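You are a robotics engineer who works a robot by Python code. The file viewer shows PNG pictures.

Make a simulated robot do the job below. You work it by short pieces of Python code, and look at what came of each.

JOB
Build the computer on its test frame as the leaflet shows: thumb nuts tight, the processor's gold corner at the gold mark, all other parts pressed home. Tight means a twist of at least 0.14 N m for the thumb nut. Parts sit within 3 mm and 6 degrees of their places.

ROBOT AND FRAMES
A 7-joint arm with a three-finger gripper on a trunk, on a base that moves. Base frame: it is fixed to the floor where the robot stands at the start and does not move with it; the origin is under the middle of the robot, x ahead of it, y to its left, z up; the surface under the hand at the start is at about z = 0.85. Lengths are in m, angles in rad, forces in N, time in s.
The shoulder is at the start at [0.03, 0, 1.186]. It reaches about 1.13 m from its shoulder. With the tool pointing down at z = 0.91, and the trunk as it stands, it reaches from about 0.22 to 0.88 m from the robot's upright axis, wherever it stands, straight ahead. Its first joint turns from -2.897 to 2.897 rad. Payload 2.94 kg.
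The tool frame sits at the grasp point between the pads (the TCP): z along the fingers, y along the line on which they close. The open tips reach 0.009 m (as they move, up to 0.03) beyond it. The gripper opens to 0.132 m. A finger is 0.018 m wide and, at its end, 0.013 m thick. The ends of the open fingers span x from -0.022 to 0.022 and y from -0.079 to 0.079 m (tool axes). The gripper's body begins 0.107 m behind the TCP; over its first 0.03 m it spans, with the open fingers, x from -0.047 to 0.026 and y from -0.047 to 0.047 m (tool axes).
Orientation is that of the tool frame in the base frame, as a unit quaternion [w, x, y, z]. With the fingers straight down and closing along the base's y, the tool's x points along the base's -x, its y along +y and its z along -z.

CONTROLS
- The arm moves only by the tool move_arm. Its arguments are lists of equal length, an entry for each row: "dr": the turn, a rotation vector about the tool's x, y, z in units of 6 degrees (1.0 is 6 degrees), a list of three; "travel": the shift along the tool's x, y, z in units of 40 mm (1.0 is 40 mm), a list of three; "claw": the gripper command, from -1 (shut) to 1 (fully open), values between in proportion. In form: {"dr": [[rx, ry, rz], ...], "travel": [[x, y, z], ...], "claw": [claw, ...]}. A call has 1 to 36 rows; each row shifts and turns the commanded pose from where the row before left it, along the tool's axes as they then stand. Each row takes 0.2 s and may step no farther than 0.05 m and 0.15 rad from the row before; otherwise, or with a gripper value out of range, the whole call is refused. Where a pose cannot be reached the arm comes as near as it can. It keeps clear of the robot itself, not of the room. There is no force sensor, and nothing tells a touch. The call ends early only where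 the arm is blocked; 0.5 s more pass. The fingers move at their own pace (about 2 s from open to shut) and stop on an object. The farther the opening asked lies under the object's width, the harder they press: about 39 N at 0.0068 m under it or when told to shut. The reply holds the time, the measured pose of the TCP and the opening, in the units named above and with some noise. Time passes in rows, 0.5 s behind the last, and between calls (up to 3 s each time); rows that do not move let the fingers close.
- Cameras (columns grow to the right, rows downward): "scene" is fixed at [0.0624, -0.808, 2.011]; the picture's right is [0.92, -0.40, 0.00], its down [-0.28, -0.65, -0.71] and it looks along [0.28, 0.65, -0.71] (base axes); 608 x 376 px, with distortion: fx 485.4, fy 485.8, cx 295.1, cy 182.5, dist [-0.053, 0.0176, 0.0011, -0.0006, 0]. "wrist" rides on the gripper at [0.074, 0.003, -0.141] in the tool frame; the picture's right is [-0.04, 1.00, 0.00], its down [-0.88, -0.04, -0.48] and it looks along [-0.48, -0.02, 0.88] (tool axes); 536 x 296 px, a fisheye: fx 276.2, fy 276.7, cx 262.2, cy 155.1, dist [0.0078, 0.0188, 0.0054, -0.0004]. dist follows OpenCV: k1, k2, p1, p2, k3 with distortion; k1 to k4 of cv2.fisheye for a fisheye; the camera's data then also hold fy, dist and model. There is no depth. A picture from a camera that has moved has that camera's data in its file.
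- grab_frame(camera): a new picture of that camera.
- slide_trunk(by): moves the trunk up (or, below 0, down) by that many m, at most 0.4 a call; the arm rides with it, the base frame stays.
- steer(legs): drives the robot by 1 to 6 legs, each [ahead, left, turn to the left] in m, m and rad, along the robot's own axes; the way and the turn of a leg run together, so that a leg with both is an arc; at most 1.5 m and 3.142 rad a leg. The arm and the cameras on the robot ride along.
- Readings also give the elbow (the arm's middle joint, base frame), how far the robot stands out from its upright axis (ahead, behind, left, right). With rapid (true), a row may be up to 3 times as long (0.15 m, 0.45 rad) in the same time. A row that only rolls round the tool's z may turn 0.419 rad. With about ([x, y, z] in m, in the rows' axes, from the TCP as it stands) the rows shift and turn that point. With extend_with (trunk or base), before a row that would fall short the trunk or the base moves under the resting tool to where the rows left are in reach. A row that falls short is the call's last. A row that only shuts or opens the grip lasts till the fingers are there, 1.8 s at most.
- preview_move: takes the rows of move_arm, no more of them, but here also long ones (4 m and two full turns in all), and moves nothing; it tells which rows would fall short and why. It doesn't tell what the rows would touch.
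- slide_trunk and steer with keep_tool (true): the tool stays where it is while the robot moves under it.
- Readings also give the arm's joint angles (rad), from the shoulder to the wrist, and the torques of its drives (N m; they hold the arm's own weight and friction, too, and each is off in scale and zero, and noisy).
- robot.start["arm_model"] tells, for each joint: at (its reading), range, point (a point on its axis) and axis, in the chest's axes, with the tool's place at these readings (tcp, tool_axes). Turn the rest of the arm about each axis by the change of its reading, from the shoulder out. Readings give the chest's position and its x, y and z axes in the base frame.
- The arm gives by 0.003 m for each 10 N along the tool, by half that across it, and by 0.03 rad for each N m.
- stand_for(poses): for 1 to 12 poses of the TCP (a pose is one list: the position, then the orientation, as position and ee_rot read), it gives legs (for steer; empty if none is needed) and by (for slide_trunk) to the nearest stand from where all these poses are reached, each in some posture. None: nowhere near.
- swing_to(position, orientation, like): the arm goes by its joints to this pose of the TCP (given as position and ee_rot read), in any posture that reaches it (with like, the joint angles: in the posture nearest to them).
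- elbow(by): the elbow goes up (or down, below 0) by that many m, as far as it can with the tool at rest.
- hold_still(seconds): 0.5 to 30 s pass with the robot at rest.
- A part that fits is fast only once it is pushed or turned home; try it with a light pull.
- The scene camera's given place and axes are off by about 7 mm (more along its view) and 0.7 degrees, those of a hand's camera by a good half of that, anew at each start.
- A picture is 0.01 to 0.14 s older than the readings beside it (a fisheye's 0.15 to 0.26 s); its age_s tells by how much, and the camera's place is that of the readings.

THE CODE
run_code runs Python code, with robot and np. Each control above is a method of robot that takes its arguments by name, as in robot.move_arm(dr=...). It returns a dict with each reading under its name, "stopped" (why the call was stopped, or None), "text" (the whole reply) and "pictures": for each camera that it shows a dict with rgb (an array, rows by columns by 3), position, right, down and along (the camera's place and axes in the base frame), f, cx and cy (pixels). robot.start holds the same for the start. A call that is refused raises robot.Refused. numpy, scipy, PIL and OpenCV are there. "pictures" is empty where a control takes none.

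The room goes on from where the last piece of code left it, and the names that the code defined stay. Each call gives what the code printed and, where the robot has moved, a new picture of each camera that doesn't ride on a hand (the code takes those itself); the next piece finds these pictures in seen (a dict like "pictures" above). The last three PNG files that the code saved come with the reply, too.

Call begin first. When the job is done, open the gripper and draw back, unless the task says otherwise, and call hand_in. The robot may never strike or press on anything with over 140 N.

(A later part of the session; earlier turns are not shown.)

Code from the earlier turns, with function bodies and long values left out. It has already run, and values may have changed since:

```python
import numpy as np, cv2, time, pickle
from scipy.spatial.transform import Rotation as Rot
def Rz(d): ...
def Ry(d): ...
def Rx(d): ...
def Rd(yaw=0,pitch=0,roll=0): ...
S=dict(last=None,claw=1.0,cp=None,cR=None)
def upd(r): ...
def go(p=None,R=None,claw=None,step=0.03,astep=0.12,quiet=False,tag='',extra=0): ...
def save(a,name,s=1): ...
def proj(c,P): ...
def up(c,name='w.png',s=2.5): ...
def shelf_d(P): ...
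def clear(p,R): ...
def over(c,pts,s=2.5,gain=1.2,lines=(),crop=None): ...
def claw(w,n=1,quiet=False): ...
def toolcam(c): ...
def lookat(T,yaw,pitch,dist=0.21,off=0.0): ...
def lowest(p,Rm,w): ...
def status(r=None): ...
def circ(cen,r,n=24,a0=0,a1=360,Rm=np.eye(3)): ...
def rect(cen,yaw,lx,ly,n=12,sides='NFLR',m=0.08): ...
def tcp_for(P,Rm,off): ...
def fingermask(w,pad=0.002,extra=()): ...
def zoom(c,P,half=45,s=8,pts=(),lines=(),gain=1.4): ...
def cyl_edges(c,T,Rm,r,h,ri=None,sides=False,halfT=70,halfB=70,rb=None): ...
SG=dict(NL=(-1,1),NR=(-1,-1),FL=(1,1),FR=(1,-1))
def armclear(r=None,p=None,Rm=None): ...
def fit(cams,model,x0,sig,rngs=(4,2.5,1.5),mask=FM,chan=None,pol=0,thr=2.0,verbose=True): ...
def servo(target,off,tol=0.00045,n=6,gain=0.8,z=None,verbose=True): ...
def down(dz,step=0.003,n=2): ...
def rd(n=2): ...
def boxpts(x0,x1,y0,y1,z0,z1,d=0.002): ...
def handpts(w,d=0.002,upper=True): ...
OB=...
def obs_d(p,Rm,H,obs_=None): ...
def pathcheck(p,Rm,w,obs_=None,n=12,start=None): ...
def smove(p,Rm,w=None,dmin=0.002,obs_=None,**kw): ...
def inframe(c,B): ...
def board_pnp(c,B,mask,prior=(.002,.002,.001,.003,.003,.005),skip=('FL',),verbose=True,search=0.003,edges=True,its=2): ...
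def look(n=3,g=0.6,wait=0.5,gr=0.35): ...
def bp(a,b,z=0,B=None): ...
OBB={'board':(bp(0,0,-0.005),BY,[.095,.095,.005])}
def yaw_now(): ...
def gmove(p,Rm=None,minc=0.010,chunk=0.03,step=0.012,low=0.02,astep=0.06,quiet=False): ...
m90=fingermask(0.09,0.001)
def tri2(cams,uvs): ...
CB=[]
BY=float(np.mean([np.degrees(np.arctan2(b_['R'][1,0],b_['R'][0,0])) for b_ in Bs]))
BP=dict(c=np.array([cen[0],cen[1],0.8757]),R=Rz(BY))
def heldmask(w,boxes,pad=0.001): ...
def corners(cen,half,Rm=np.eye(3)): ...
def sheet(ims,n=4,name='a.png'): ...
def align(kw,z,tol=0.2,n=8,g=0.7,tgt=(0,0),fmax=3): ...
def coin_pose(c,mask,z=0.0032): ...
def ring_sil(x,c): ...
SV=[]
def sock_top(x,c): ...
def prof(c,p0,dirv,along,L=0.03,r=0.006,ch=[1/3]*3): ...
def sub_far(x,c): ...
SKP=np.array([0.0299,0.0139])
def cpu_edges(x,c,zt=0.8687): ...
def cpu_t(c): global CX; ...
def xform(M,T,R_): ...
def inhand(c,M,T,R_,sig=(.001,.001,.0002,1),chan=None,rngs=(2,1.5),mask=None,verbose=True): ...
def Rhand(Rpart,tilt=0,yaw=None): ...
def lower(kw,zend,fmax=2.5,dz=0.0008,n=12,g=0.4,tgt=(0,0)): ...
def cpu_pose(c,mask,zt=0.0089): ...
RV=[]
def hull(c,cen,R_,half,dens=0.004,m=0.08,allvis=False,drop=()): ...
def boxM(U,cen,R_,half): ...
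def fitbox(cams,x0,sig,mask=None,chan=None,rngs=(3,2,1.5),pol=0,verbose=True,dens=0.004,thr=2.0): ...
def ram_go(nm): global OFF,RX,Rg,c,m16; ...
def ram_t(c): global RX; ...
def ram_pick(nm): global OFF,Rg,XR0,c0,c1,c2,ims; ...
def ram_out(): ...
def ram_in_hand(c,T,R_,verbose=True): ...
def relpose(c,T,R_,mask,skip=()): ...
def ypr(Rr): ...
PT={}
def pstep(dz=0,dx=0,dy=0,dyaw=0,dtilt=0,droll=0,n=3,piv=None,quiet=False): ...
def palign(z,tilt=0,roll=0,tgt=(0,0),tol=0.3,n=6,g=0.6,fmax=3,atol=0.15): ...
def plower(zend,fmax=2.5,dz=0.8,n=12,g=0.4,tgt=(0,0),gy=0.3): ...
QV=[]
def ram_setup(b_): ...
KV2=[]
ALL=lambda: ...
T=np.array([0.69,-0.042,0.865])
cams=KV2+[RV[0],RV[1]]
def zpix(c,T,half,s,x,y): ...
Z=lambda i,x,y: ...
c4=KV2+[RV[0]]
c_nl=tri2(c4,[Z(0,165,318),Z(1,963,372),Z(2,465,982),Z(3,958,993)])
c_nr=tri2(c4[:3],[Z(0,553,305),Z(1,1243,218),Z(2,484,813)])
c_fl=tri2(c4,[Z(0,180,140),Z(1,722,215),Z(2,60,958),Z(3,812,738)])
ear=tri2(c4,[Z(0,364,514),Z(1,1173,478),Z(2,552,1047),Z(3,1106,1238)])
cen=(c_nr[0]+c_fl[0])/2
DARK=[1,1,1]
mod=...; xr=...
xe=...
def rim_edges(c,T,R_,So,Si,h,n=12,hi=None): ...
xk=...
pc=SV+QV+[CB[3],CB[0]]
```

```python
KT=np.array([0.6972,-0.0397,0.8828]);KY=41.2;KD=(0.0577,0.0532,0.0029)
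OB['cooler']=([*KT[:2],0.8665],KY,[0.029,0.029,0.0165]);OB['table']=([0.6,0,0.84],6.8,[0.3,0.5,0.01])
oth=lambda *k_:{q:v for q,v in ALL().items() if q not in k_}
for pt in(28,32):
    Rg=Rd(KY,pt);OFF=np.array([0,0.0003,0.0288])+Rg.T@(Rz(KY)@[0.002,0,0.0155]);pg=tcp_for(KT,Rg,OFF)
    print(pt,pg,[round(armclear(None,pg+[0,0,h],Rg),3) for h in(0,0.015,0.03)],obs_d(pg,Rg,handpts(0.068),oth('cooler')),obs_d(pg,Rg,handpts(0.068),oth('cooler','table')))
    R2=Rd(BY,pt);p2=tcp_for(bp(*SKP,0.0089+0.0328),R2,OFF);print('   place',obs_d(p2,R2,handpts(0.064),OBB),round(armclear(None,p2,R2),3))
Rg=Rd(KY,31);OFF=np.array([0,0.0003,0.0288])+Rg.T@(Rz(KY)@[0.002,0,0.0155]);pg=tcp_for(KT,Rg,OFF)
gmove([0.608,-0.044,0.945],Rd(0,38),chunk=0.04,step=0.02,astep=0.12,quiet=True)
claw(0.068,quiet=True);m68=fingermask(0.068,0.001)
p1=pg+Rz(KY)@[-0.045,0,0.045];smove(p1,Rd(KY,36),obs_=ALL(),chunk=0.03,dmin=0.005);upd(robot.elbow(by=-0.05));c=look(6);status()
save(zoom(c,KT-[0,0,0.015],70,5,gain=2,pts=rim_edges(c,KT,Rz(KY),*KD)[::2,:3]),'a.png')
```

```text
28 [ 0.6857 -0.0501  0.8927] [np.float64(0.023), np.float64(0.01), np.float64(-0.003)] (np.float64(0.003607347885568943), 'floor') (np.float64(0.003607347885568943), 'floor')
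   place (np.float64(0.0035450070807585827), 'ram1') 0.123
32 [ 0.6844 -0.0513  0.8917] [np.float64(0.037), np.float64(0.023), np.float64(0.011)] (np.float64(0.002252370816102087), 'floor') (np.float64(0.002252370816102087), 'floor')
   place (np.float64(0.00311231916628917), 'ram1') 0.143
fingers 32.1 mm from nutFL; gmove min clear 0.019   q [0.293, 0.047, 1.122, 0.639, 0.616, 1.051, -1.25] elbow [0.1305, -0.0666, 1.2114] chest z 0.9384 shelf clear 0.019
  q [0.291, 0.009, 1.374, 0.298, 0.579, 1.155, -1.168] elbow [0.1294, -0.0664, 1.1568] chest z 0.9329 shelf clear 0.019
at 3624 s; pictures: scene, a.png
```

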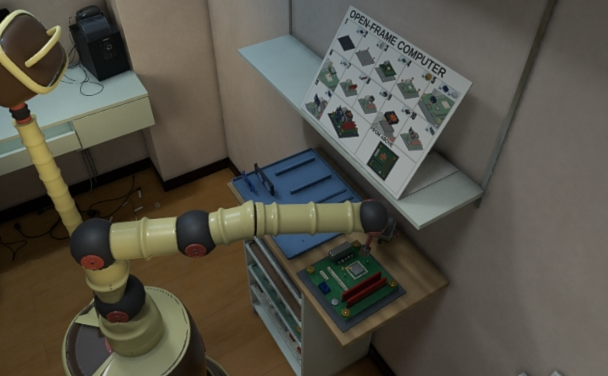

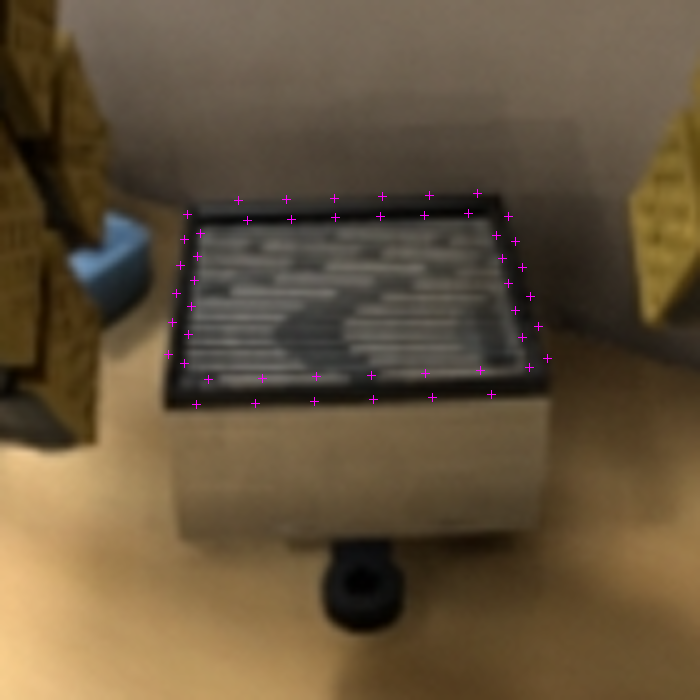

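```python
KX=np.array([*KT[:2],KY])
def cool_model(c,T,R_):
    E=T+R_@[-0.0409,0,-0.028]
    return np.vstack([rim_edges(c,T,R_,*KD),circ(E-R_[:,2]*0.0045,0.006,14,110,250,R_),circ(E-R_[:,2]*0.002,0.006,3,85,95,R_),circ(E-R_[:,2]*0.002,0.006,3,265,275,R_)])
def cool_t(c):
    global KX
    KX=fit([c],lambda x,c:cool_model(c,np.array([x[0],x[1],KT[2]]),Rz(x[2])),KX,[.001,.001,.5],mask=m68,rngs=(1.8,1.2,1.0),chan=DARK,verbose=False);return np.array([*KX[:2],KT[2]])
c=look(4);cool_t(c);print(KX)
ob=oth('floor')
smove(pg-Rg[:,2]*0.018+Rz(KY)@[-0.012,0,0],Rg,obs_=ob,chunk=0.02,step=0.006);c=look(4);print(cool_t(c),KX,c['F'],'lateral',(c['tR'].T@(cool_t(c)-c['tp']))[1])
pg=tcp_for(cool_t(c),Rg,OFF)
smove(pg+[0,0,0.002],Rg,obs_=ob,chunk=0.02,step=0.005)
c0,ok=servo(cool_t,OFF,tol=0.0006,z=KT[2],n=4);c0=look(6);cool_t(c0);print(KX,c0['F'],yaw_now());status()
save(over(c0,cool_model(c0,np.array([*KX[:2],KT[2]]),Rz(KX[2]))[::2,:3],4,2.0,crop=(140,90,420,296)),'a.png')
```

```text
[ 0.6964 -0.0403 41.2848]
fingers 4.7 mm from cooler; gmove min clear 0.015   q [0.234, 0.115, 1.3, 0.284, 0.478, 1.152, -1.087] elbow [0.1573, -0.0597, 1.1557] chest z 0.9396 shelf clear 0.020
[ 0.6977 -0.0399  0.8828] [ 0.6977 -0.0399 40.9324] [ 0.565  -0.0929 -0.5278] lateral 0.0002704314238156257
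fingers 4.3 mm from cooler; gmove min clear 0.029   q [0.209, 0.176, 1.283, 0.281, 0.48, 1.105, -1.084] elbow [0.1673, -0.0584, 1.1605] chest z 0.9532 shelf clear 0.034
  servo d [ 0.71  0.39 -2.03]
  servo d [-0.17 -0.61  0.44]
  servo d [-0.52 -0.56 -0.28]
  servo d [ 0.36  0.71 -0.19]
[ 0.6973 -0.039  40.7321] [ 0.0043 -0.1517 -0.2941] 41.24600997814401
  q [0.209, 0.18, 1.283, 0.283, 0.482, 1.101, -1.086] elbow [0.17, -0.0528, 1.1565] chest z 0.9531 shelf clear 0.037
at 3634 s; pictures: scene, a.png
```

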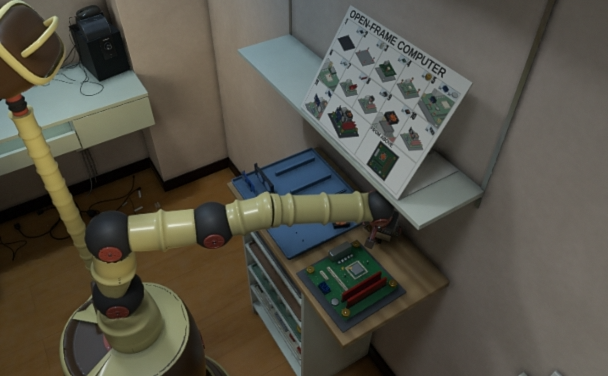

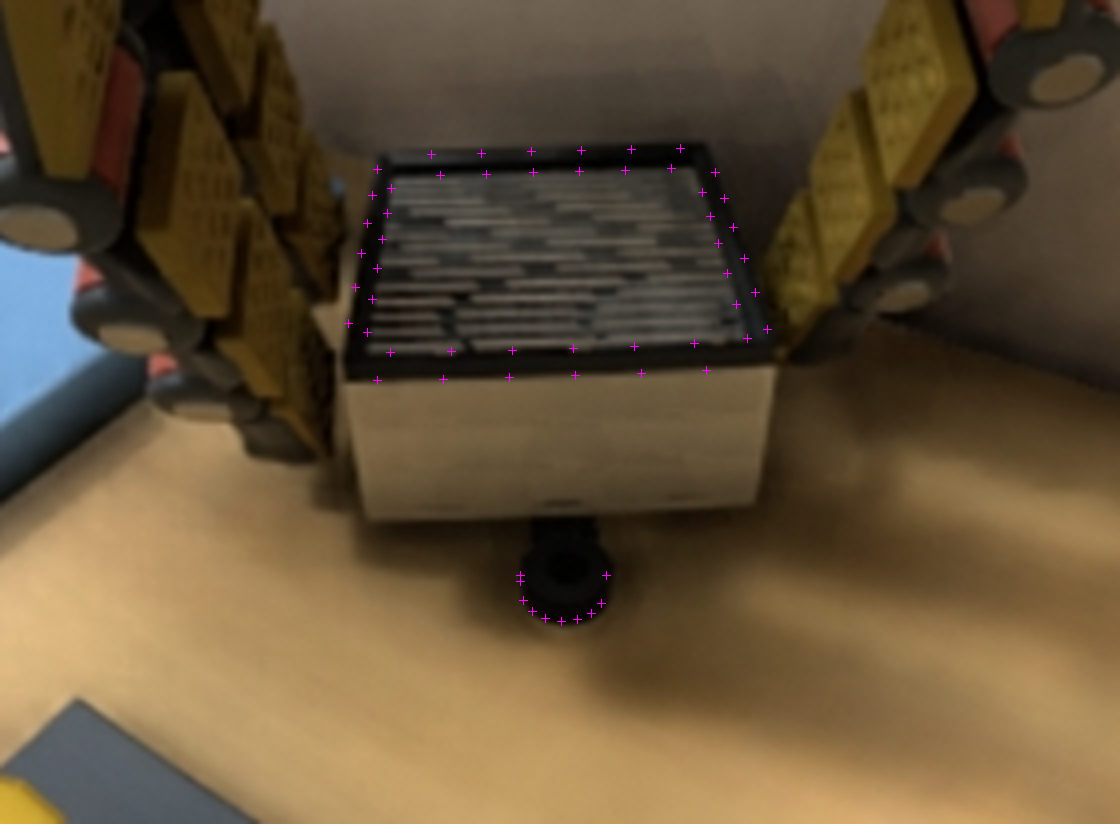

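```python
claw(0.045);c1=look(6);print(c1['F'])
TK0=c1['tR'].T@(np.array([*KX[:2],KT[2]])-c1['tp']);RK0=c1['tR'].T@Rz(KY);print(TK0)
for i in range(2): c=down(-0.005);print(round(armclear(),3))
c2=look(6);m57=fingermask(c2['r']['opening'],0.0003)
def cool_in_hand(c,T,R_,sig=(.001,.001,.0003,1,1,.7)):
    Rf=lambda x:R_@Rz(x[3])@Ry(x[5])@Rx(x[4]);tc=toolcam(c)
    x=fit([tc],lambda x,c:cool_model(c,T+R_@x[:3],Rf(x)),[0]*6,sig,mask=m57,rngs=(1.8,1.2,1.0),chan=DARK);return T+R_@x[:3],Rf(x)
a_=cool_in_hand(c1,TK0,RK0);TK,RK=cool_in_hand(c2,TK0,RK0)
sheet([over(toolcam(c),cool_model(toolcam(c),TK,RK)[::2,:3],4,2.0,crop=(190,105,370,275)) for c in(c1,c2)],2)
```

```text
claw 0.0450 t=3635 p [ 0.6841 -0.0505  0.8923] open 0.0575  err mm [-0.7  0.1 -0. ] deg [-0.07  0.08  0.  ] 
[-0.3699 -0.3555 -0.2471]
[-0.0097  0.0006  0.0168]
  err [ 0.2  0.6 -1. ] F [-0.  -0.1 -1.6] t7 -0.03 open 0.0575 0.032
  err [-0.2 -0.4 -1.3] F [ 0.3  0.2 -1.8] t7 0.01 open 0.0575 0.029
fit [-0.0017, -0.0005, 0.0007, -0.1894, -0.2199, 0.4653] n 73 med 0.24
fit [-0.0016, -0.0005, 0.0006, -0.1089, -0.1782, 0.3747] n 74 med 0.18
at 3639 s; pictures: scene, a.png
```

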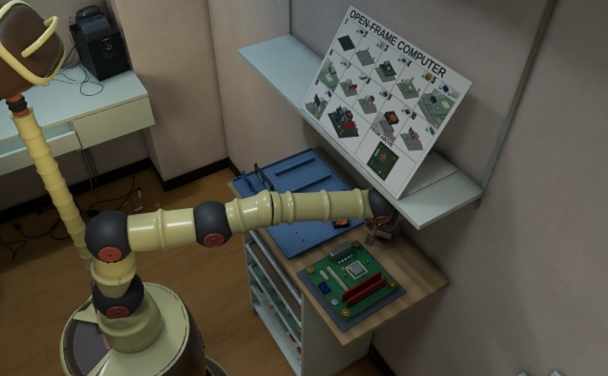

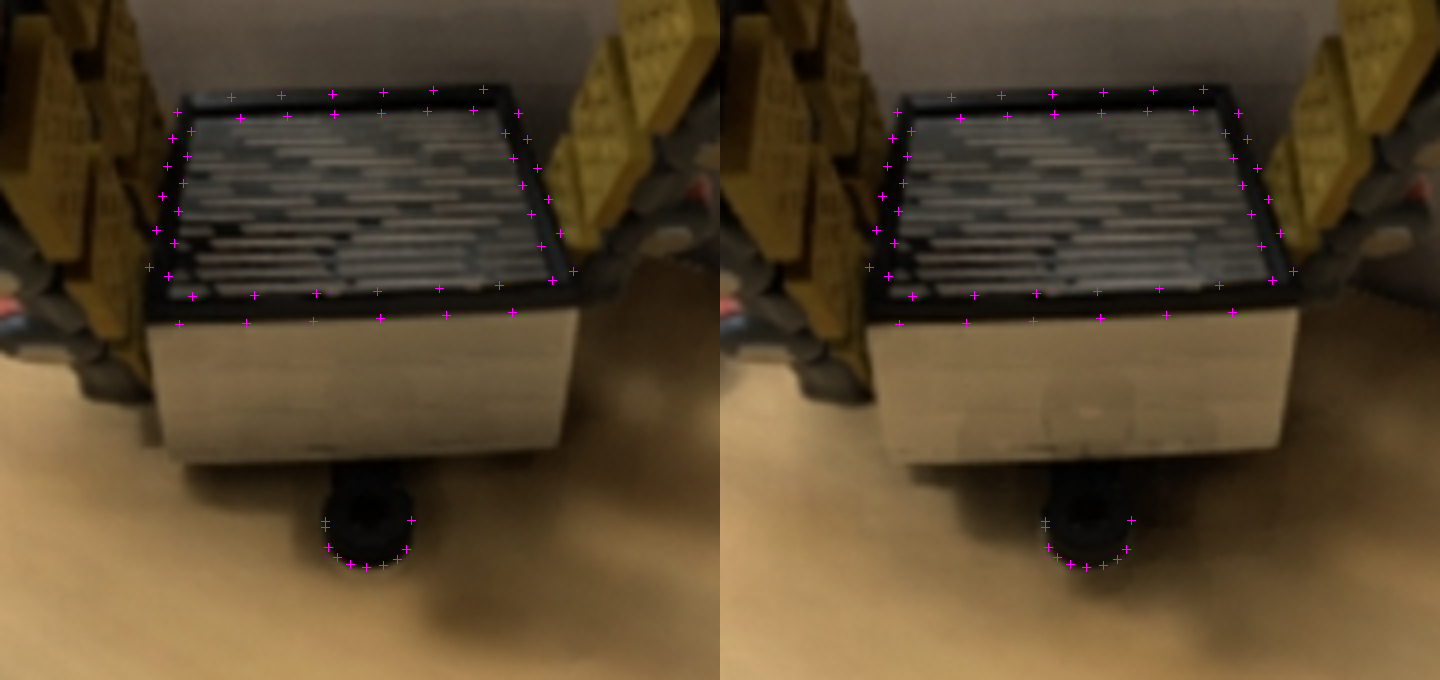

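```python
def partpts(T,R_,boxes,d=0.005):
    return np.vstack([boxpts(*b_,d) for b_ in boxes])@R_.T+T
KB=[(-.029,.029,-.029,.029,-.033,0),(-.047,.047,-.006,.006,-.033,-.028)]
HELD=partpts(TK0,RK0,KB)
def plan(way,w,held,ob,n=8):
    pa,Ra=S['cp'],S['cR'];H=np.vstack([handpts(w,0.004),held]) if held is not None else handpts(w,0.004)
    for p,Rm in way:
        rv=Rot.from_matrix(Ra.T@Rm).as_rotvec();L=[(pa+(p-pa)*t,Ra@Rot.from_rotvec(rv*t).as_matrix()) for t in np.linspace(0,1,n)]
        d=min(obs_d(a_,b_,H,ob) for a_,b_ in L);cl=min(shelf_d(a_-b_[:,2]*0.268)-0.043 for a_,b_ in L);print(p.round(3),'obs %.1f %s'%(d[0]*1e3,d[1]),'shelf %.0f'%(cl*1e3));pa,Ra=p,Rm
del OB['cooler'];ob=oth('floor')
wp=lambda T,yw,pt:(tcp_for(np.array(T),Rd(yw,pt),TK0),Rd(yw,pt))
way=[wp([0.690,-0.046,0.905],41,38),wp([0.675,-0.06,0.925],25,45),wp([0.655,-0.075,0.965],15,48),wp([0.58,-0.13,0.975],10,40),wp([*bp(*SKP)[:2],0.965],BY,31)]
plan(way,0.0575,HELD,ob)
```

```text
[ 0.677 -0.058  0.912] obs 9.0 table shelf 30
[ 0.658 -0.068  0.93 ] obs 16.4 table shelf 39
[ 0.637 -0.08   0.969] obs 31.5 table shelf 69
[ 0.562 -0.134  0.982] obs 30.8 b_io shelf 83
[ 0.523 -0.148  0.974] obs 31.0 ram1 shelf 126
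at 3639 s; pictures: none, as the robot has not moved
```

```python
for p,Rm in way: gmove(p,Rm,chunk=0.025,step=0.008)
c=look(8);print(c['F'],c['r']['opening'])
def cool_fit2(c,T,R_,zs=0.0001):
    Rf=lambda x:R_@Rz(x[3])@Ry(x[5])@Rx(x[4]);tc=toolcam(c)
    def mod(x,c):
        Tn=T+R_@x[:3];Rn=Rf(x);E=Tn+Rn@[-0.0409,0,-0.028]
        return np.vstack([rim_edges(c,Tn,Rn,x[6],x[7],0.0029),circ(E-Rn[:,2]*0.0047,x[8],24,110,250,Rn),circ(E-Rn[:,2]*0.002,x[8],4,85,95,Rn),circ(E-Rn[:,2]*0.002,x[8],4,265,275,Rn),circ(E,x[8],5,40,75,Rn),circ(E,x[8],5,285,320,Rn)])
    x=fit([tc],mod,[0,0,0,0,0,0,0.0577,0.0532,0.006],[.001,.001,zs,.7,.5,.3,.0007,.0007,.0002],mask=m57,rngs=(1.8,1.2,1.0),chan=DARK);return T+R_@x[:3],Rf(x),mod(x,tc)
TK,RK,M_=cool_fit2(c,TK0,RK0)
save(over(toolcam(c),M_[::2,:3],6,1.8,crop=(190,105,370,275)),'a.png')
```

```text
gmove min clear 0.033   q [0.257, 0.075, 1.374, 0.305, 0.625, 1.059, -1.197] elbow [0.146, -0.0594, 1.1616] chest z 0.9531 shelf clear 0.039
gmove min clear 0.045   q [0.253, -0.218, 1.583, 0.469, 0.698, 0.773, -1.063] elbow [0.0837, -0.0438, 1.1892] chest z 0.9655 shelf clear 0.072
gmove min clear 0.073   q [0.243, -0.415, 1.63, 0.6, 0.637, 0.649, -0.887] elbow [0.0432, -0.0312, 1.2119] chest z 0.9655 shelf clear 0.085
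gmove min clear 0.094   q [0.328, -0.567, 1.583, 0.773, 0.457, 0.768, -0.735] elbow [-0.004, -0.0275, 1.2362] chest z 0.9669 shelf clear 0.127
gmove min clear 0.131   q [0.346, -0.564, 1.52, 0.82, 0.326, 0.897, -0.651] elbow [-0.0064, -0.0336, 1.2507] chest z 0.9669 shelf clear 0.134
[-0.1408  0.2119 -1.1525] 0.0575
fit [-0.0008, -0.0004, 0.0001, -0.0328, -0.2113, 0.1174, 0.058, 0.053, 0.0064] n 105 med 0.12
at 3654 s; pictures: scene, a.png
```

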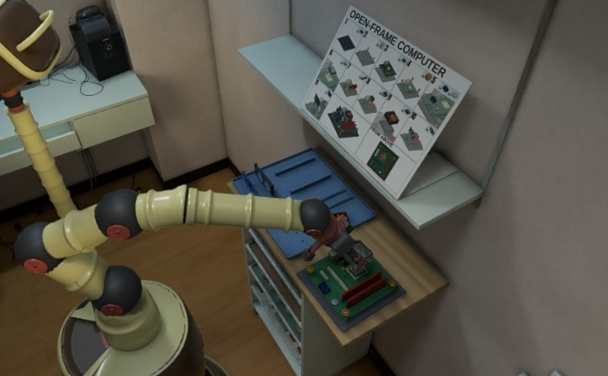

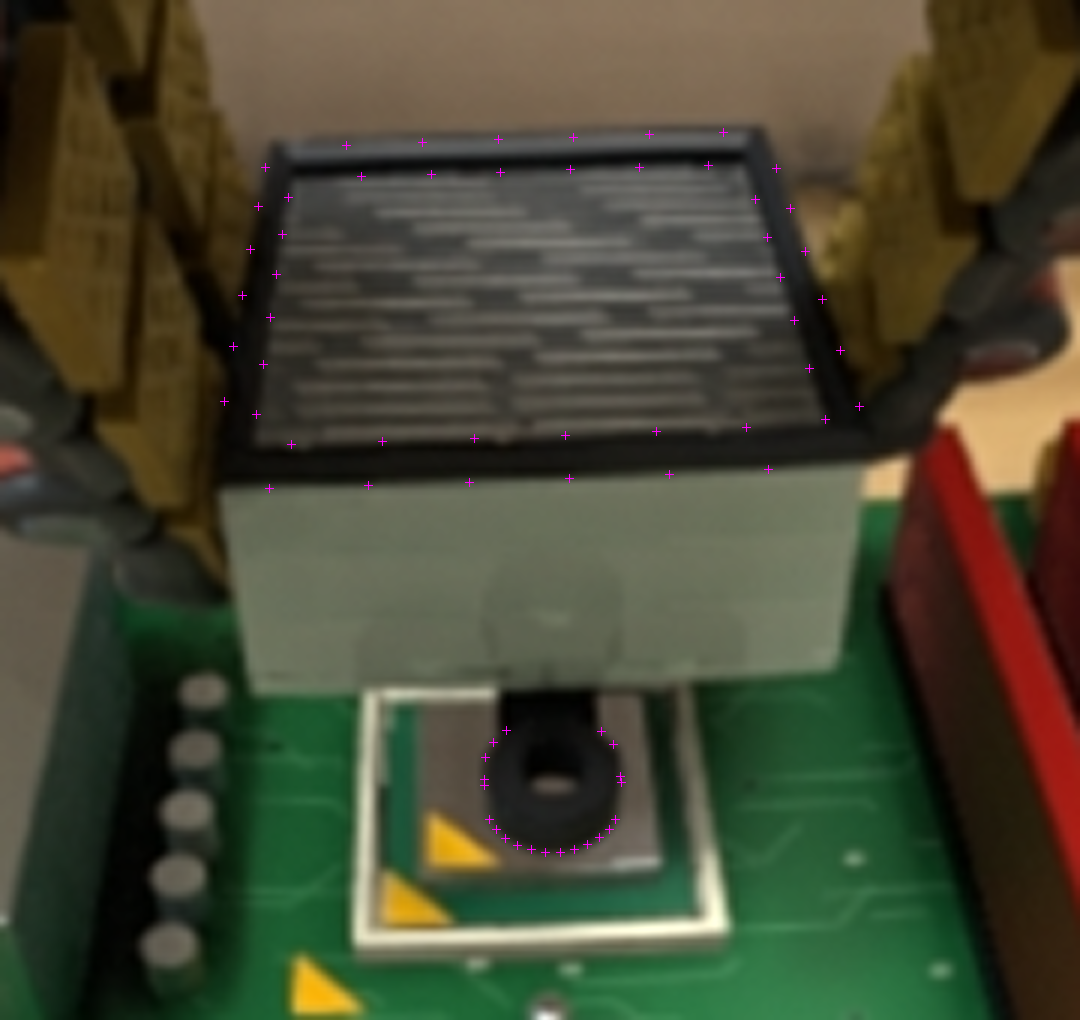

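```python
PT.clear();PT.update(T=TK,R=RK,piv=np.array([0,0,-0.0328]),yaw=0,pts=[(np.array([s_*0.0408,0,-0.0328]),np.array([0.0299+s_*0.0408,0.014,0])) for s_ in(-1,1)],
  mask=heldmask(0.0575,[corners(TK+RK@[0,0,-0.0165],[0.030,0.030,0.017],RK),corners(TK+RK@[-0.038,0,-0.0305],[0.010,0.007,0.003],RK)]),view=lambda c:over(toolcam(c),[],5,1.8,crop=(245,206,320,281)),skip=('sock','ram1','ram2'))
BPt=TK+RK@PT['piv'];Rm=Rhand(RK,0)
gmove(tcp_for(bp(0.0299,0.014,0.028),Rm,BPt),Rm,step=0.008);look()
ims=[];c,ok=palign(19,tol=0.35,n=5,atol=0.3);print(ok)
cb=inframe(c,c['B']);board_pnp(c,BP,PT['mask'],skip=tuple(SG)+PT['skip'],edges='NFLR')
save(over(cb,np.vstack([circ([-0.0109,0.014,z],0.0023,8)[:,:3] for z in(0,0.0145)]),5,1.8,crop=(170,110,390,296)),'a.png')
```

```text
gmove min clear 0.133   q [0.347, -0.545, 1.543, 0.831, 0.347, 0.862, -0.674] elbow [-0.0023, -0.0328, 1.2432] chest z 0.9661 shelf clear 0.133
[-2.51  0.53 30.39] | [-2.51  0.19 30.28] ang [-0.24 -0.08 -0.16] ez 0.1 F [ 0.6  0.2 -1.8] op 0.0575 cl 133
[ 0.89 -0.06 19.1 ] | [ 0.89 -0.02 18.93] ang [ 0.03 -0.12  0.21] ez 0.1 F [-0.2  0.2 -1.3] op 0.0575 cl 132
[ 0.27 -0.41 18.36] | [ 0.27 -0.31 18.65] ang [0.07 0.2  0.02] ez -0.6 F [-0.3  0.1 -1. ] op 0.0575 cl 135
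[ 0.79  0.43 19.15] | [ 0.79  0.57 19.47] ang [0.1  0.23 0.02] ez 1.0 F [ 0.1 -0.  -1.4] op 0.0575 cl 135
[ 0.46 -0.06 19.08] | [ 0.46  0.05 19.35] ang [ 0.08  0.19 -0.  ] ez 1.0 F [ 0.1  0.  -2. ] op 0.0575 cl 135
[-0.55  0.89 19.26] | [-0.55  0.95 18.75] ang [ 0.04 -0.36  0.16] ez 0.4 F [-0.2  0.1 -1.2] op 0.0575 cl 131
False
board d mm [ 0.9  -0.34  0.08] deg [ 0.02 -0.05 -0.07] blobs 8 med 0.67
at 3662 s; pictures: scene, a.png
```

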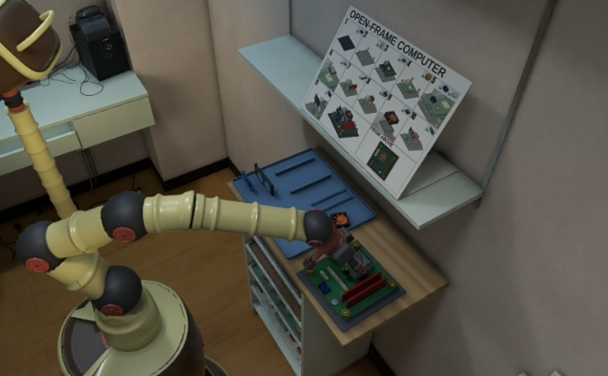

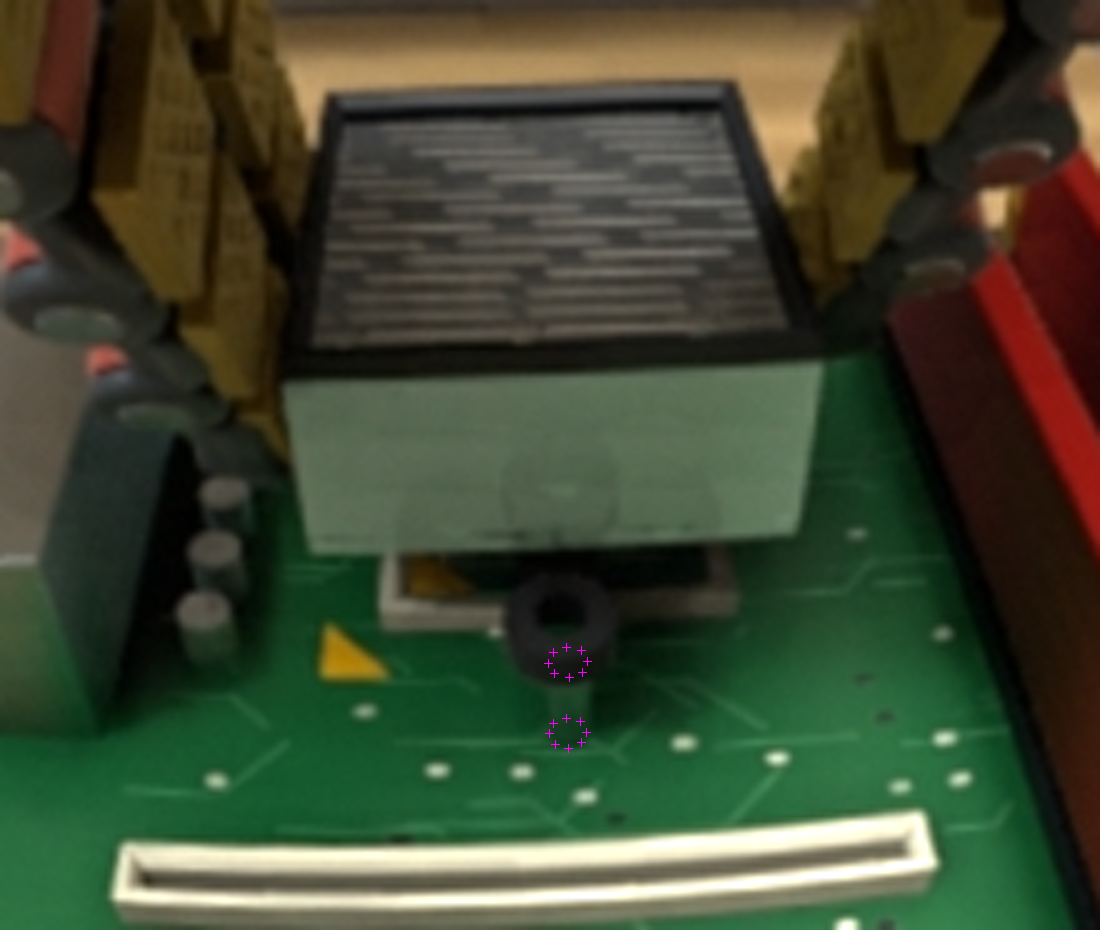

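```python
ims=[];c=pstep(0.8,0.35,-0.55,dtilt=0.15)
c=plower(8.0,fmax=2.0,dz=0.9,n=14,g=0.35,gy=0.2);sheet(ims[-8:])
```

```text
[ 0.1  -0.7  18.74] | [ 0.1  -0.68 18.66] ang [ 0.01 -0.06 -0.08] ez 1.1 F [ 0.5  0.1 -1.7] op 0.0575 cl 134
[-0.24  0.14 17.33] | [-0.24  0.24 17.31] ang [ 0.07 -0.01  0.13] ez -0.4 F [ 0.3 -0.2 -1.5] op 0.0575 cl 134
[ 0.11  0.12 15.59] | [ 0.11  0.25 15.57] ang [ 0.1  -0.02  0.22] ez -0.0 F [-0.2  0.6 -1.5] op 0.0575 cl 134
[ 0.09 -0.12 14.53] | [ 0.09  0.09 14.48] ang [ 0.15 -0.03  0.3 ] ez -1.4 F [ 0.4  0.2 -1.7] op 0.0575 cl 133
[ 0.41  0.22 13.31] | [ 0.4   0.52 13.25] ang [ 0.21 -0.04  0.41] ez -0.9 F [-0.2  0.  -1.3] op 0.0575 cl 135
[ 0.25 -0.24 12.08] | [ 0.25 -0.   11.92] ang [ 0.17 -0.11  0.41] ez -1.1 F [-0.4 -0.2 -1.1] op 0.0575 cl 135
[ 0.49  0.44 12.15] | [ 0.49  0.23 11.94] ang [-0.15 -0.15  0.59] ez -0.4 F [ 0.3 -0.1 -1.8] op 0.0575 cl 135
[ 0.59  0.07 10.42] | [ 0.59 -0.28 10.22] ang [-0.25 -0.14  0.53] ez -1.2 F [-0.5  0.  -1.2] op 0.0575 cl 135
[-0.06  0.36 10.59] | [-0.06 -0.25 10.55] ang [-0.43 -0.02  0.1 ] ez 0.1 F [-0.4  0.3 -1.2] op 0.0575 cl 136
[-0.27 -0.    9.47] | [-0.27 -0.71  9.48] ang [-0.5   0.01  0.08] ez -0.9 F [ 0.6  0.6 -1.6] op 0.0575 cl 136
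[ 0.26 -0.38  8.27] | [0.26 0.1  8.08] ang [ 0.34 -0.14  0.75] ez -0.2 F [ 0.8  1.  -1.8] op 0.0575 cl 135
[ 0.63 -0.32  7.87] | [0.62 0.18 7.69] ang [ 0.35 -0.13  0.56] ez 0.6 F [-0.4 -0.5  1.1] op 0.0575 cl 135
at 3675 s; pictures: scene, a.png
```

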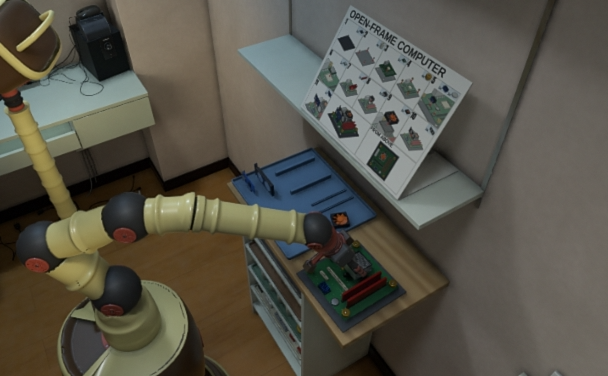

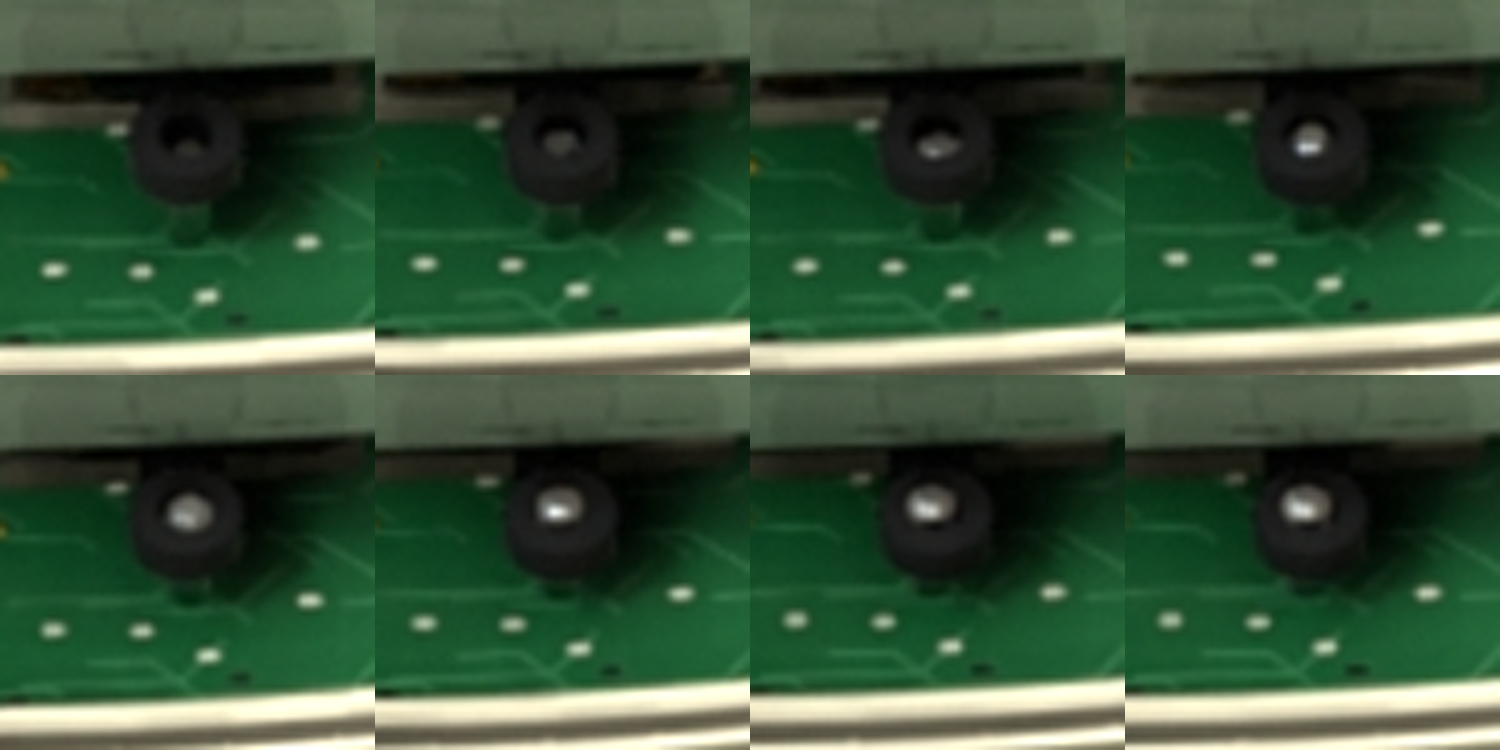

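```python
def press_test(fp=20,fpull=-4.5,first=4,rise=0.9):
    for i in range(16):
        c=pstep(0.7 if i<first else 1.6)
        if c['F'][2]>fp: break
    print('unload');c=pstep(-(c['e'][2]-1.2));z0=c['pts'][:,2].mean()
    for i in range(8):
        c=pstep(-0.7)
        if c['pts'][:,2].mean()>z0+rise: print('FREE');return c,False
        if c['F'][2]<fpull: print('HOLDS');return c,True
    return c,None
ims=[];c,ok=press_test(20,-5.5)
```

```text
[ 0.73 -0.14  8.25] | [0.73 0.45 7.94] ang [ 0.42 -0.22  0.48] ez 1.4 F [0.1 0.9 4. ] op 0.0575 cl 135
[ 0.97 -0.07  7.94] | [0.97 0.37 7.71] ang [ 0.31 -0.16  0.44] ez 2.1 F [-0.2  1.2  5.4] op 0.0575 cl 135
[ 0.82 -0.11  8.13] | [0.82 0.41 7.78] ang [ 0.37 -0.24  0.43] ez 2.8 F [-0.4  0.8  5.7] op 0.0575 cl 135
[ 0.85 -0.11  8.09] | [0.85 0.43 7.79] ang [ 0.38 -0.21  0.41] ez 3.5 F [-1.6  0.7  7. ] op 0.0575 cl 135
[ 0.55 -0.2   8.51] | [0.55 0.55 8.18] ang [ 0.52 -0.23  0.48] ez 5.1 F [-1.9  1.  10.3] op 0.0575 cl 135
[ 0.62 -0.18  8.4 ] | [0.62 0.5  8.05] ang [ 0.47 -0.25  0.43] ez 6.7 F [-2.9  1.  12.4] op 0.0575 cl 135
[ 0.25 -0.27  8.91] | [0.25 0.35 8.69] ang [ 0.44 -0.15  0.21] ez 8.1 F [-3.5  1.1 15.1] op 0.0575 cl 137
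[ 0.08 -0.2   9.09] | [0.08 0.01 9.35] ang [ 0.15  0.18 -0.07] ez 9.7 F [-4.4  1.3 16.8] op 0.0575 cl 137
[ 0.1  -0.2   9.01] | [ 0.1  -0.06  9.61] ang [ 0.1   0.42 -0.13] ez 11.7 F [-6.2  1.1 20.6] op 0.0575 cl 138
unload
[ 0.09 -0.18  9.05] | [ 0.08 -0.01  9.62] ang [ 0.12  0.4  -0.14] ez 1.2 F [-0.9  1.   3. ] op 0.0575 cl 138
[ 0.11 -0.18  9.03] | [ 0.1  -0.06  9.58] ang [ 0.08  0.38 -0.17] ez 0.5 F [1.1 0.8 2.1] op 0.0575 cl 138
[ 0.1  -0.18  9.05] | [ 0.1  -0.02  9.6 ] ang [ 0.11  0.39 -0.14] ez -0.2 F [ 1.5  1.  -1.1] op 0.0575 cl 138
[ 0.12 -0.16  9.03] | [ 0.12 -0.02  9.51] ang [ 0.1   0.34 -0.18] ez -0.9 F [ 0.9  1.1 -4.4] op 0.0575 cl 137
[ 0.09 -0.18  9.08] | [ 0.09 -0.04  9.54] ang [ 0.1   0.32 -0.14] ez -1.6 F [ 0.1  1.3 -4.8] op 0.0575 cl 137
[ 0.84 -0.2   8.07] | [0.84 0.57 8.05] ang [ 0.54 -0.01  0.47] ez -1.6 F [-0.7  1.9 -7.9] op 0.0575 cl 137
HOLDS
at 3689 s; pictures: scene
```

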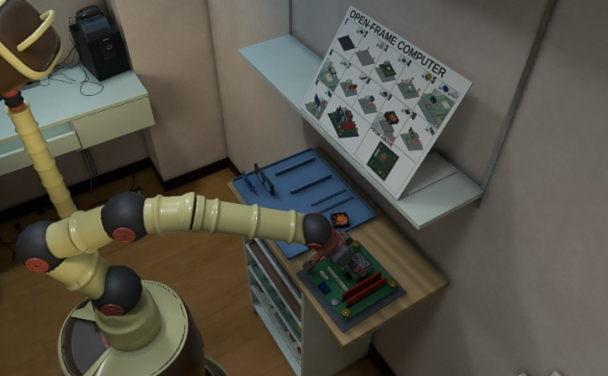

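```python
c=pstep(1.8);claw(0.064,quiet=True);c=look(3);print(c['F'])
for i in range(2): go(S['cp']-S['cR'][:,2]*0.008+[0,0,0.008],step=0.004,quiet=True);c=rd();print()
gmove(S['cp']+[-0.012,-0.002,0.02],step=0.008);claw(0.09,quiet=True);c=look(8)
OBB['cooler']=(bp(0.0299,0.014,0.025),BY,[0.029,0.029,0.0168])
B_=board_pnp(c,BP,m90,skip=tuple(SG)+('sock','ram1','ram2'),edges='NFLR');cb=inframe(c,B_);UV=[cb]
x=fit([cb],lambda x,c:rim_edges(c,x[:3],Rz(x[3]),0.058,0.053,0.0029),[0.0299,0.014,0.0415,0],[.001,.001,.001,1],mask=m90,rngs=(2,1.2,1.0),chan=DARK)
up(c,'a.png')
```

```text
[ 0.57 -0.27  8.49] | [0.56 0.6  8.31] ang [ 0.61 -0.13  0.41] ez 0.3 F [-1.5  1.8 -6.1] op 0.0575 cl 137
[0.2539 0.1526 0.0855]
  err [-0.7  0.7 -0.7] F [-0.3 -0.1  0.2] t7 -0.01 open 0.064 
  err [-0.6 -0.2 -0.7] F [ 0.2 -0.   0. ] t7 0.01 open 0.064 
gmove min clear 0.149   q [0.365, -0.593, 1.499, 0.885, 0.34, 0.906, -0.677] elbow [-0.0176, -0.0282, 1.256] chest z 0.9651 shelf clear 0.149
board d mm [ 1.55 -1.34 -0.14] deg [-0.02  0.28 -0.04] blobs 8 med 0.53
fit [0.0296, 0.014, 0.0428, 0.0893] n 89 med 0.14
at 3698 s; pictures: scene, a.png
```

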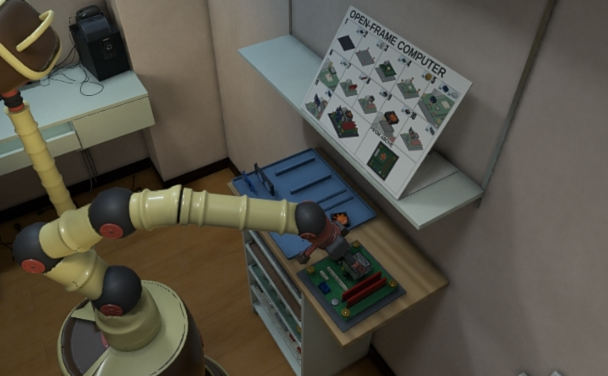

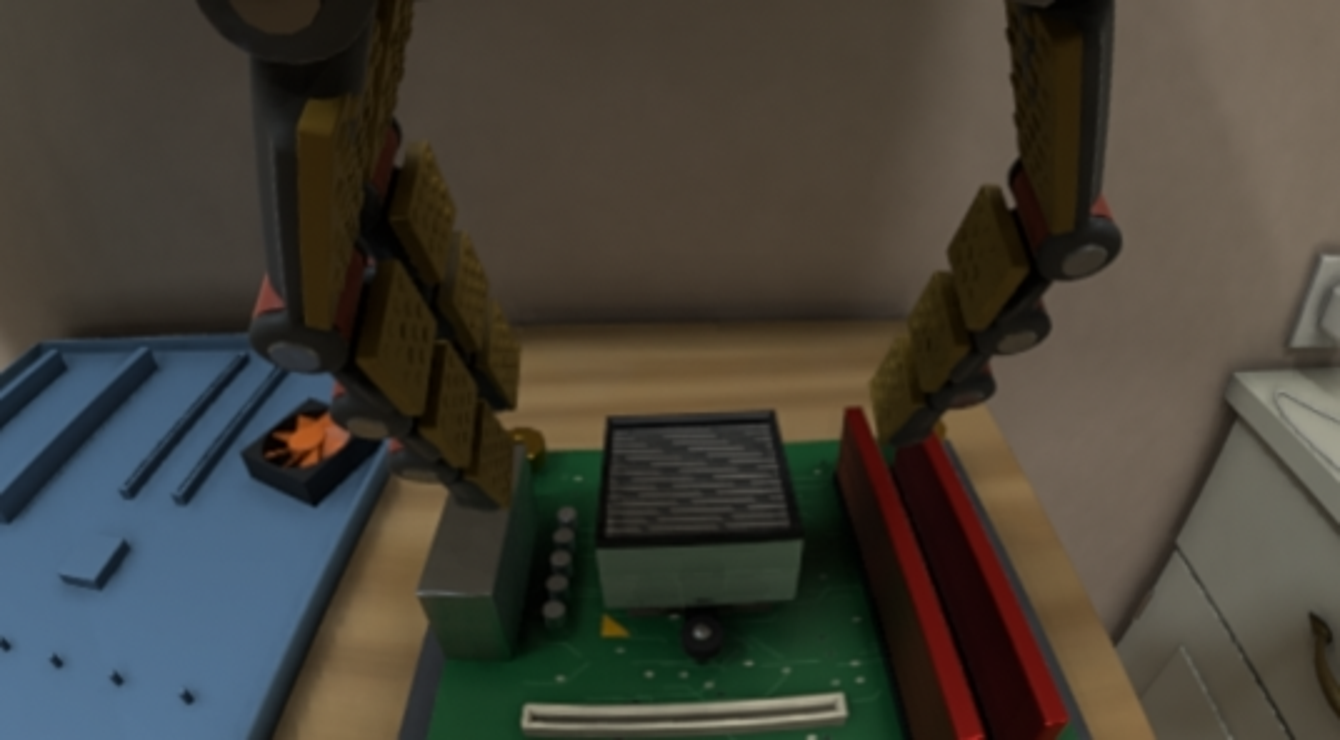

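```python
FV=[];SK3=tuple(SG)+('sock','ram1','ram2');Bs=[B_]
T=bp(0.02,0.014,0.035)
for yw,pt,d,of in((9,16,0.225,6),(-45,28,0.23,6)):
    p,Rm=lookat(T,yw,pt,d,of)
    if pathcheck(p,Rm,0.09,ALL())[0]<0.008 or clear(p,Rm)<0.015: print('skip',pathcheck(p,Rm,0.09,ALL()),clear(p,Rm));continue
    gmove(p,Rm,chunk=0.04,step=0.02,astep=0.12,quiet=True);c=look(8);B_=board_pnp(c,BP,m90,skip=SK3,edges='NFLR');UV.append(inframe(c,B_));Bs.append(B_)
x=fit(UV,lambda x,c:rim_edges(c,x[:3],Rz(x[3]),x[4],x[5],x[6]),[0.0299,0.014,0.042,0,0.058,0.053,0.0029],[.001,.001,.001,1,.0005,.0005,.0005],mask=m90,rngs=(1.5,1.2,1.0),chan=DARK);RIM=x
gmove([0.50,-0.03,0.99],Rd(-20,25),chunk=0.05,step=0.02,astep=0.12,quiet=True)
T=np.array([0.5925,0.0516,0.865])
for yw,pt,d,of in((-45,32,0.23,8),(-15,24,0.22,8),(35,32,0.23,8)):
    p,Rm=lookat(T,yw,pt,d,of)
    if pathcheck(p,Rm,0.09,ALL())[0]<0.008 or clear(p,Rm)<0.015: print('skip',pathcheck(p,Rm,0.09,ALL()),clear(p,Rm));continue
    gmove(p,Rm,chunk=0.04,step=0.02,astep=0.12,quiet=True);FV.append(look(8))
FX,mod=fitbox(FV+[RV[0],RV[1]],[0.5925,0.0516,0.8615,-15,0,0,0.052,0.052,0.015],[.002,.002,.001,3,.01,.01,.002,.002,.001],mask=m90,chan=[0,0.5,1],rngs=(5,3,2,1.5))
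sheet([zoom(c,T,52,5,gain=2,pts=mod(FX,c)[::2,:3]) for c in FV]+[zoom(cb,RIM[:3],52,5,gain=1.6,pts=rim_edges(cb,RIM[:3],Rz(RIM[3]),*RIM[4:])[::2,:3]) for cb in UV],3)
```

```text
board d mm [ 0.86 -0.27 -0.79] deg [ 0.16 -0.09  0.  ] blobs 12 med 0.42
board d mm [ 0.47 -0.16 -0.13] deg [ 0.08  0.35 -0.13] blobs 15 med 0.37
fit [0.0296, 0.014, 0.0434, 0.1748, 0.0575, 0.0531, 0.0039] n 242 med 0.16
fit [0.5921, 0.0525, 0.8625, -13.6531, -0.0001, 0.0003, 0.0514, 0.0515, 0.0155] n 269 med 0.13
at 3722 s; pictures: scene, a.png
```

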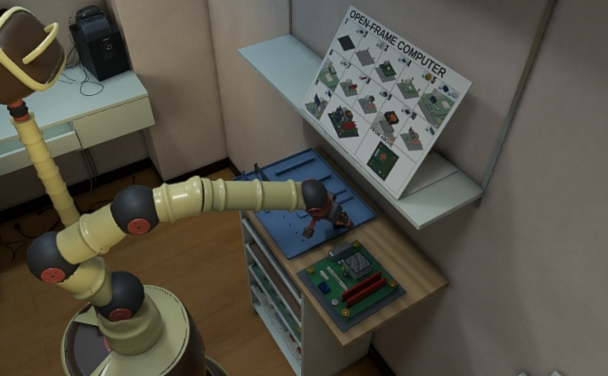

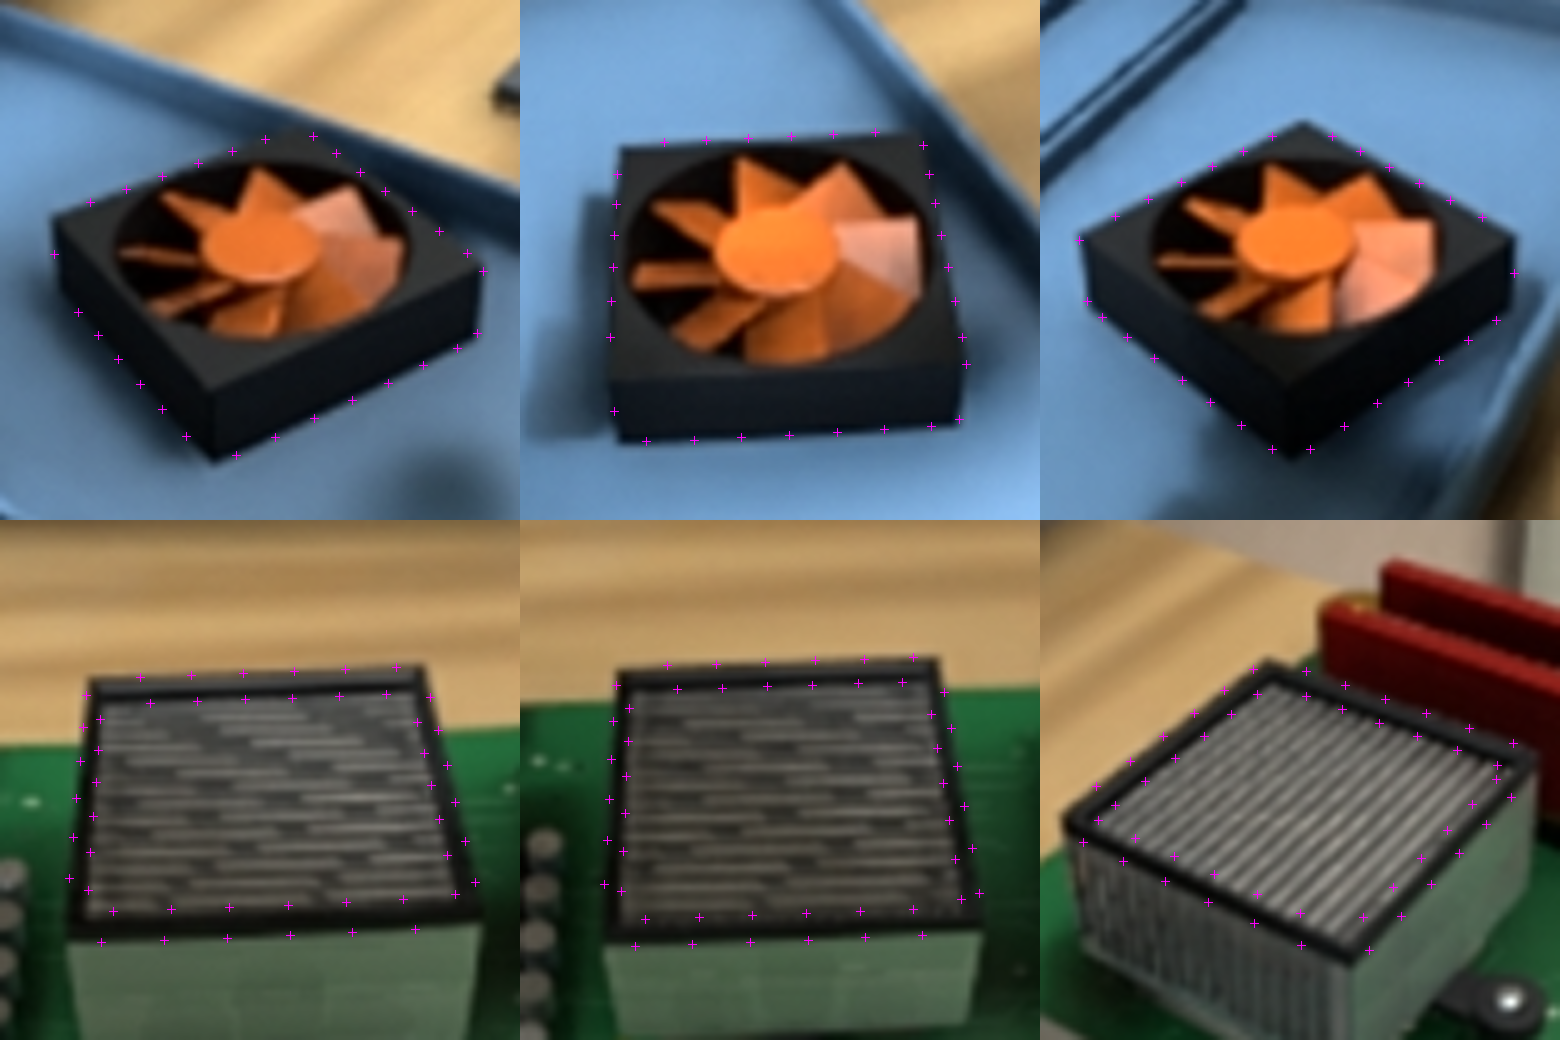

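```python
FT=np.array([0.5921,0.0525,0.8700]);FY=-13.65;FD=np.array([0.0518,0.0518,0.016]);OB['fan']=([*FT[:2],0.862],FY,[0.026,0.026,0.008])
Rg=Rd(FY,17);OFF=np.array([0,0.0003,0.0288])+Rg.T@(Rz(FY)@[0.0,0,0.0056]);pg=tcp_for(FT,Rg,OFF)
print([round(armclear(None,pg+[0,0,h],Rg),3) for h in(0,0.01,0.02)],[obs_d(pg,Rg,handpts(w),oth('fan')) for w in(0.052,0.059)],obs_d(pg,Rg,handpts(0.059),oth('fan','rimR')))
gmove([0.53,0.04,0.95],Rd(-5,27),chunk=0.04,step=0.02,astep=0.12,quiet=True);claw(0.059,quiet=True);m59=fingermask(0.059,0.001)
upd(robot.elbow(by=-0.04));look()
smove(pg+[-0.012,0.003,0.02],Rd(FY,20),obs_=ALL(),chunk=0.03)
FXc=np.array([*FT[:2],0.862,FY,0,0,*FD])
def fan_t(c):
    global FXc
    FXc,_=fitbox([c],FXc,[.001,.001,.00005,.7,.01,.01,1e-5,1e-5,1e-5],mask=m59,chan=[0,0.5,1],rngs=(2.5,1.5),verbose=False);return FXc[:3]+[0,0,0.008]
c=look(6);print(fan_t(c),FXc[3],(c['tR'].T@(fan_t(c)-c['tp']))[1])
pg=tcp_for(fan_t(c),Rg,OFF);smove(pg+[0,0,0.004],Rg,obs_=ALL(),step=0.005,dmin=0.001)
c0,ok=servo(fan_t,OFF,tol=0.0006,z=FT[2],n=4);c0=look(6);print(fan_t(c0),FXc[3],c0['F'],yaw_now());status()
save(over(c0,[],4,2.0,crop=(140,90,420,296)),'a.png')
```

```text
[np.float64(0.019), np.float64(0.01), np.float64(0.002)] [(np.float64(0.0033940396425219486), 'floor'), (np.float64(0.001345936209787219), 'rimR')] (np.float64(0.0035613929748155113), 'floor')
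fingers 9.0 mm from fan; gmove min clear 0.024   q [-0.138, -0.278, 1.429, 0.632, -0.147, 1.031, 0.433] elbow [0.0676, 0.0234, 1.2147] chest z 0.9447 shelf clear 0.024
[0.5928 0.0516 0.87  ] -13.623146727904835 -0.0004145372419351853
fingers 2.5 mm from fan; gmove min clear 0.016   q [-0.12, -0.171, 1.377, 0.588, -0.122, 1.066, 0.407] elbow [0.0959, 0.0218, 1.2066] chest z 0.9447 shelf clear 0.016
  servo d [ 0.01  0.2  -3.76]
  servo d [-0.55  0.06 -0.86]
[0.5927 0.0529 0.8699] -13.538619225605734 [-0.1485  0.1284  0.0201] -13.686028140451825
  q [-0.122, -0.168, 1.379, 0.588, -0.124, 1.061, 0.407] elbow [0.097, 0.0213, 1.2068] chest z 0.9447 shelf clear 0.017
at 3735 s; pictures: scene, a.png
```

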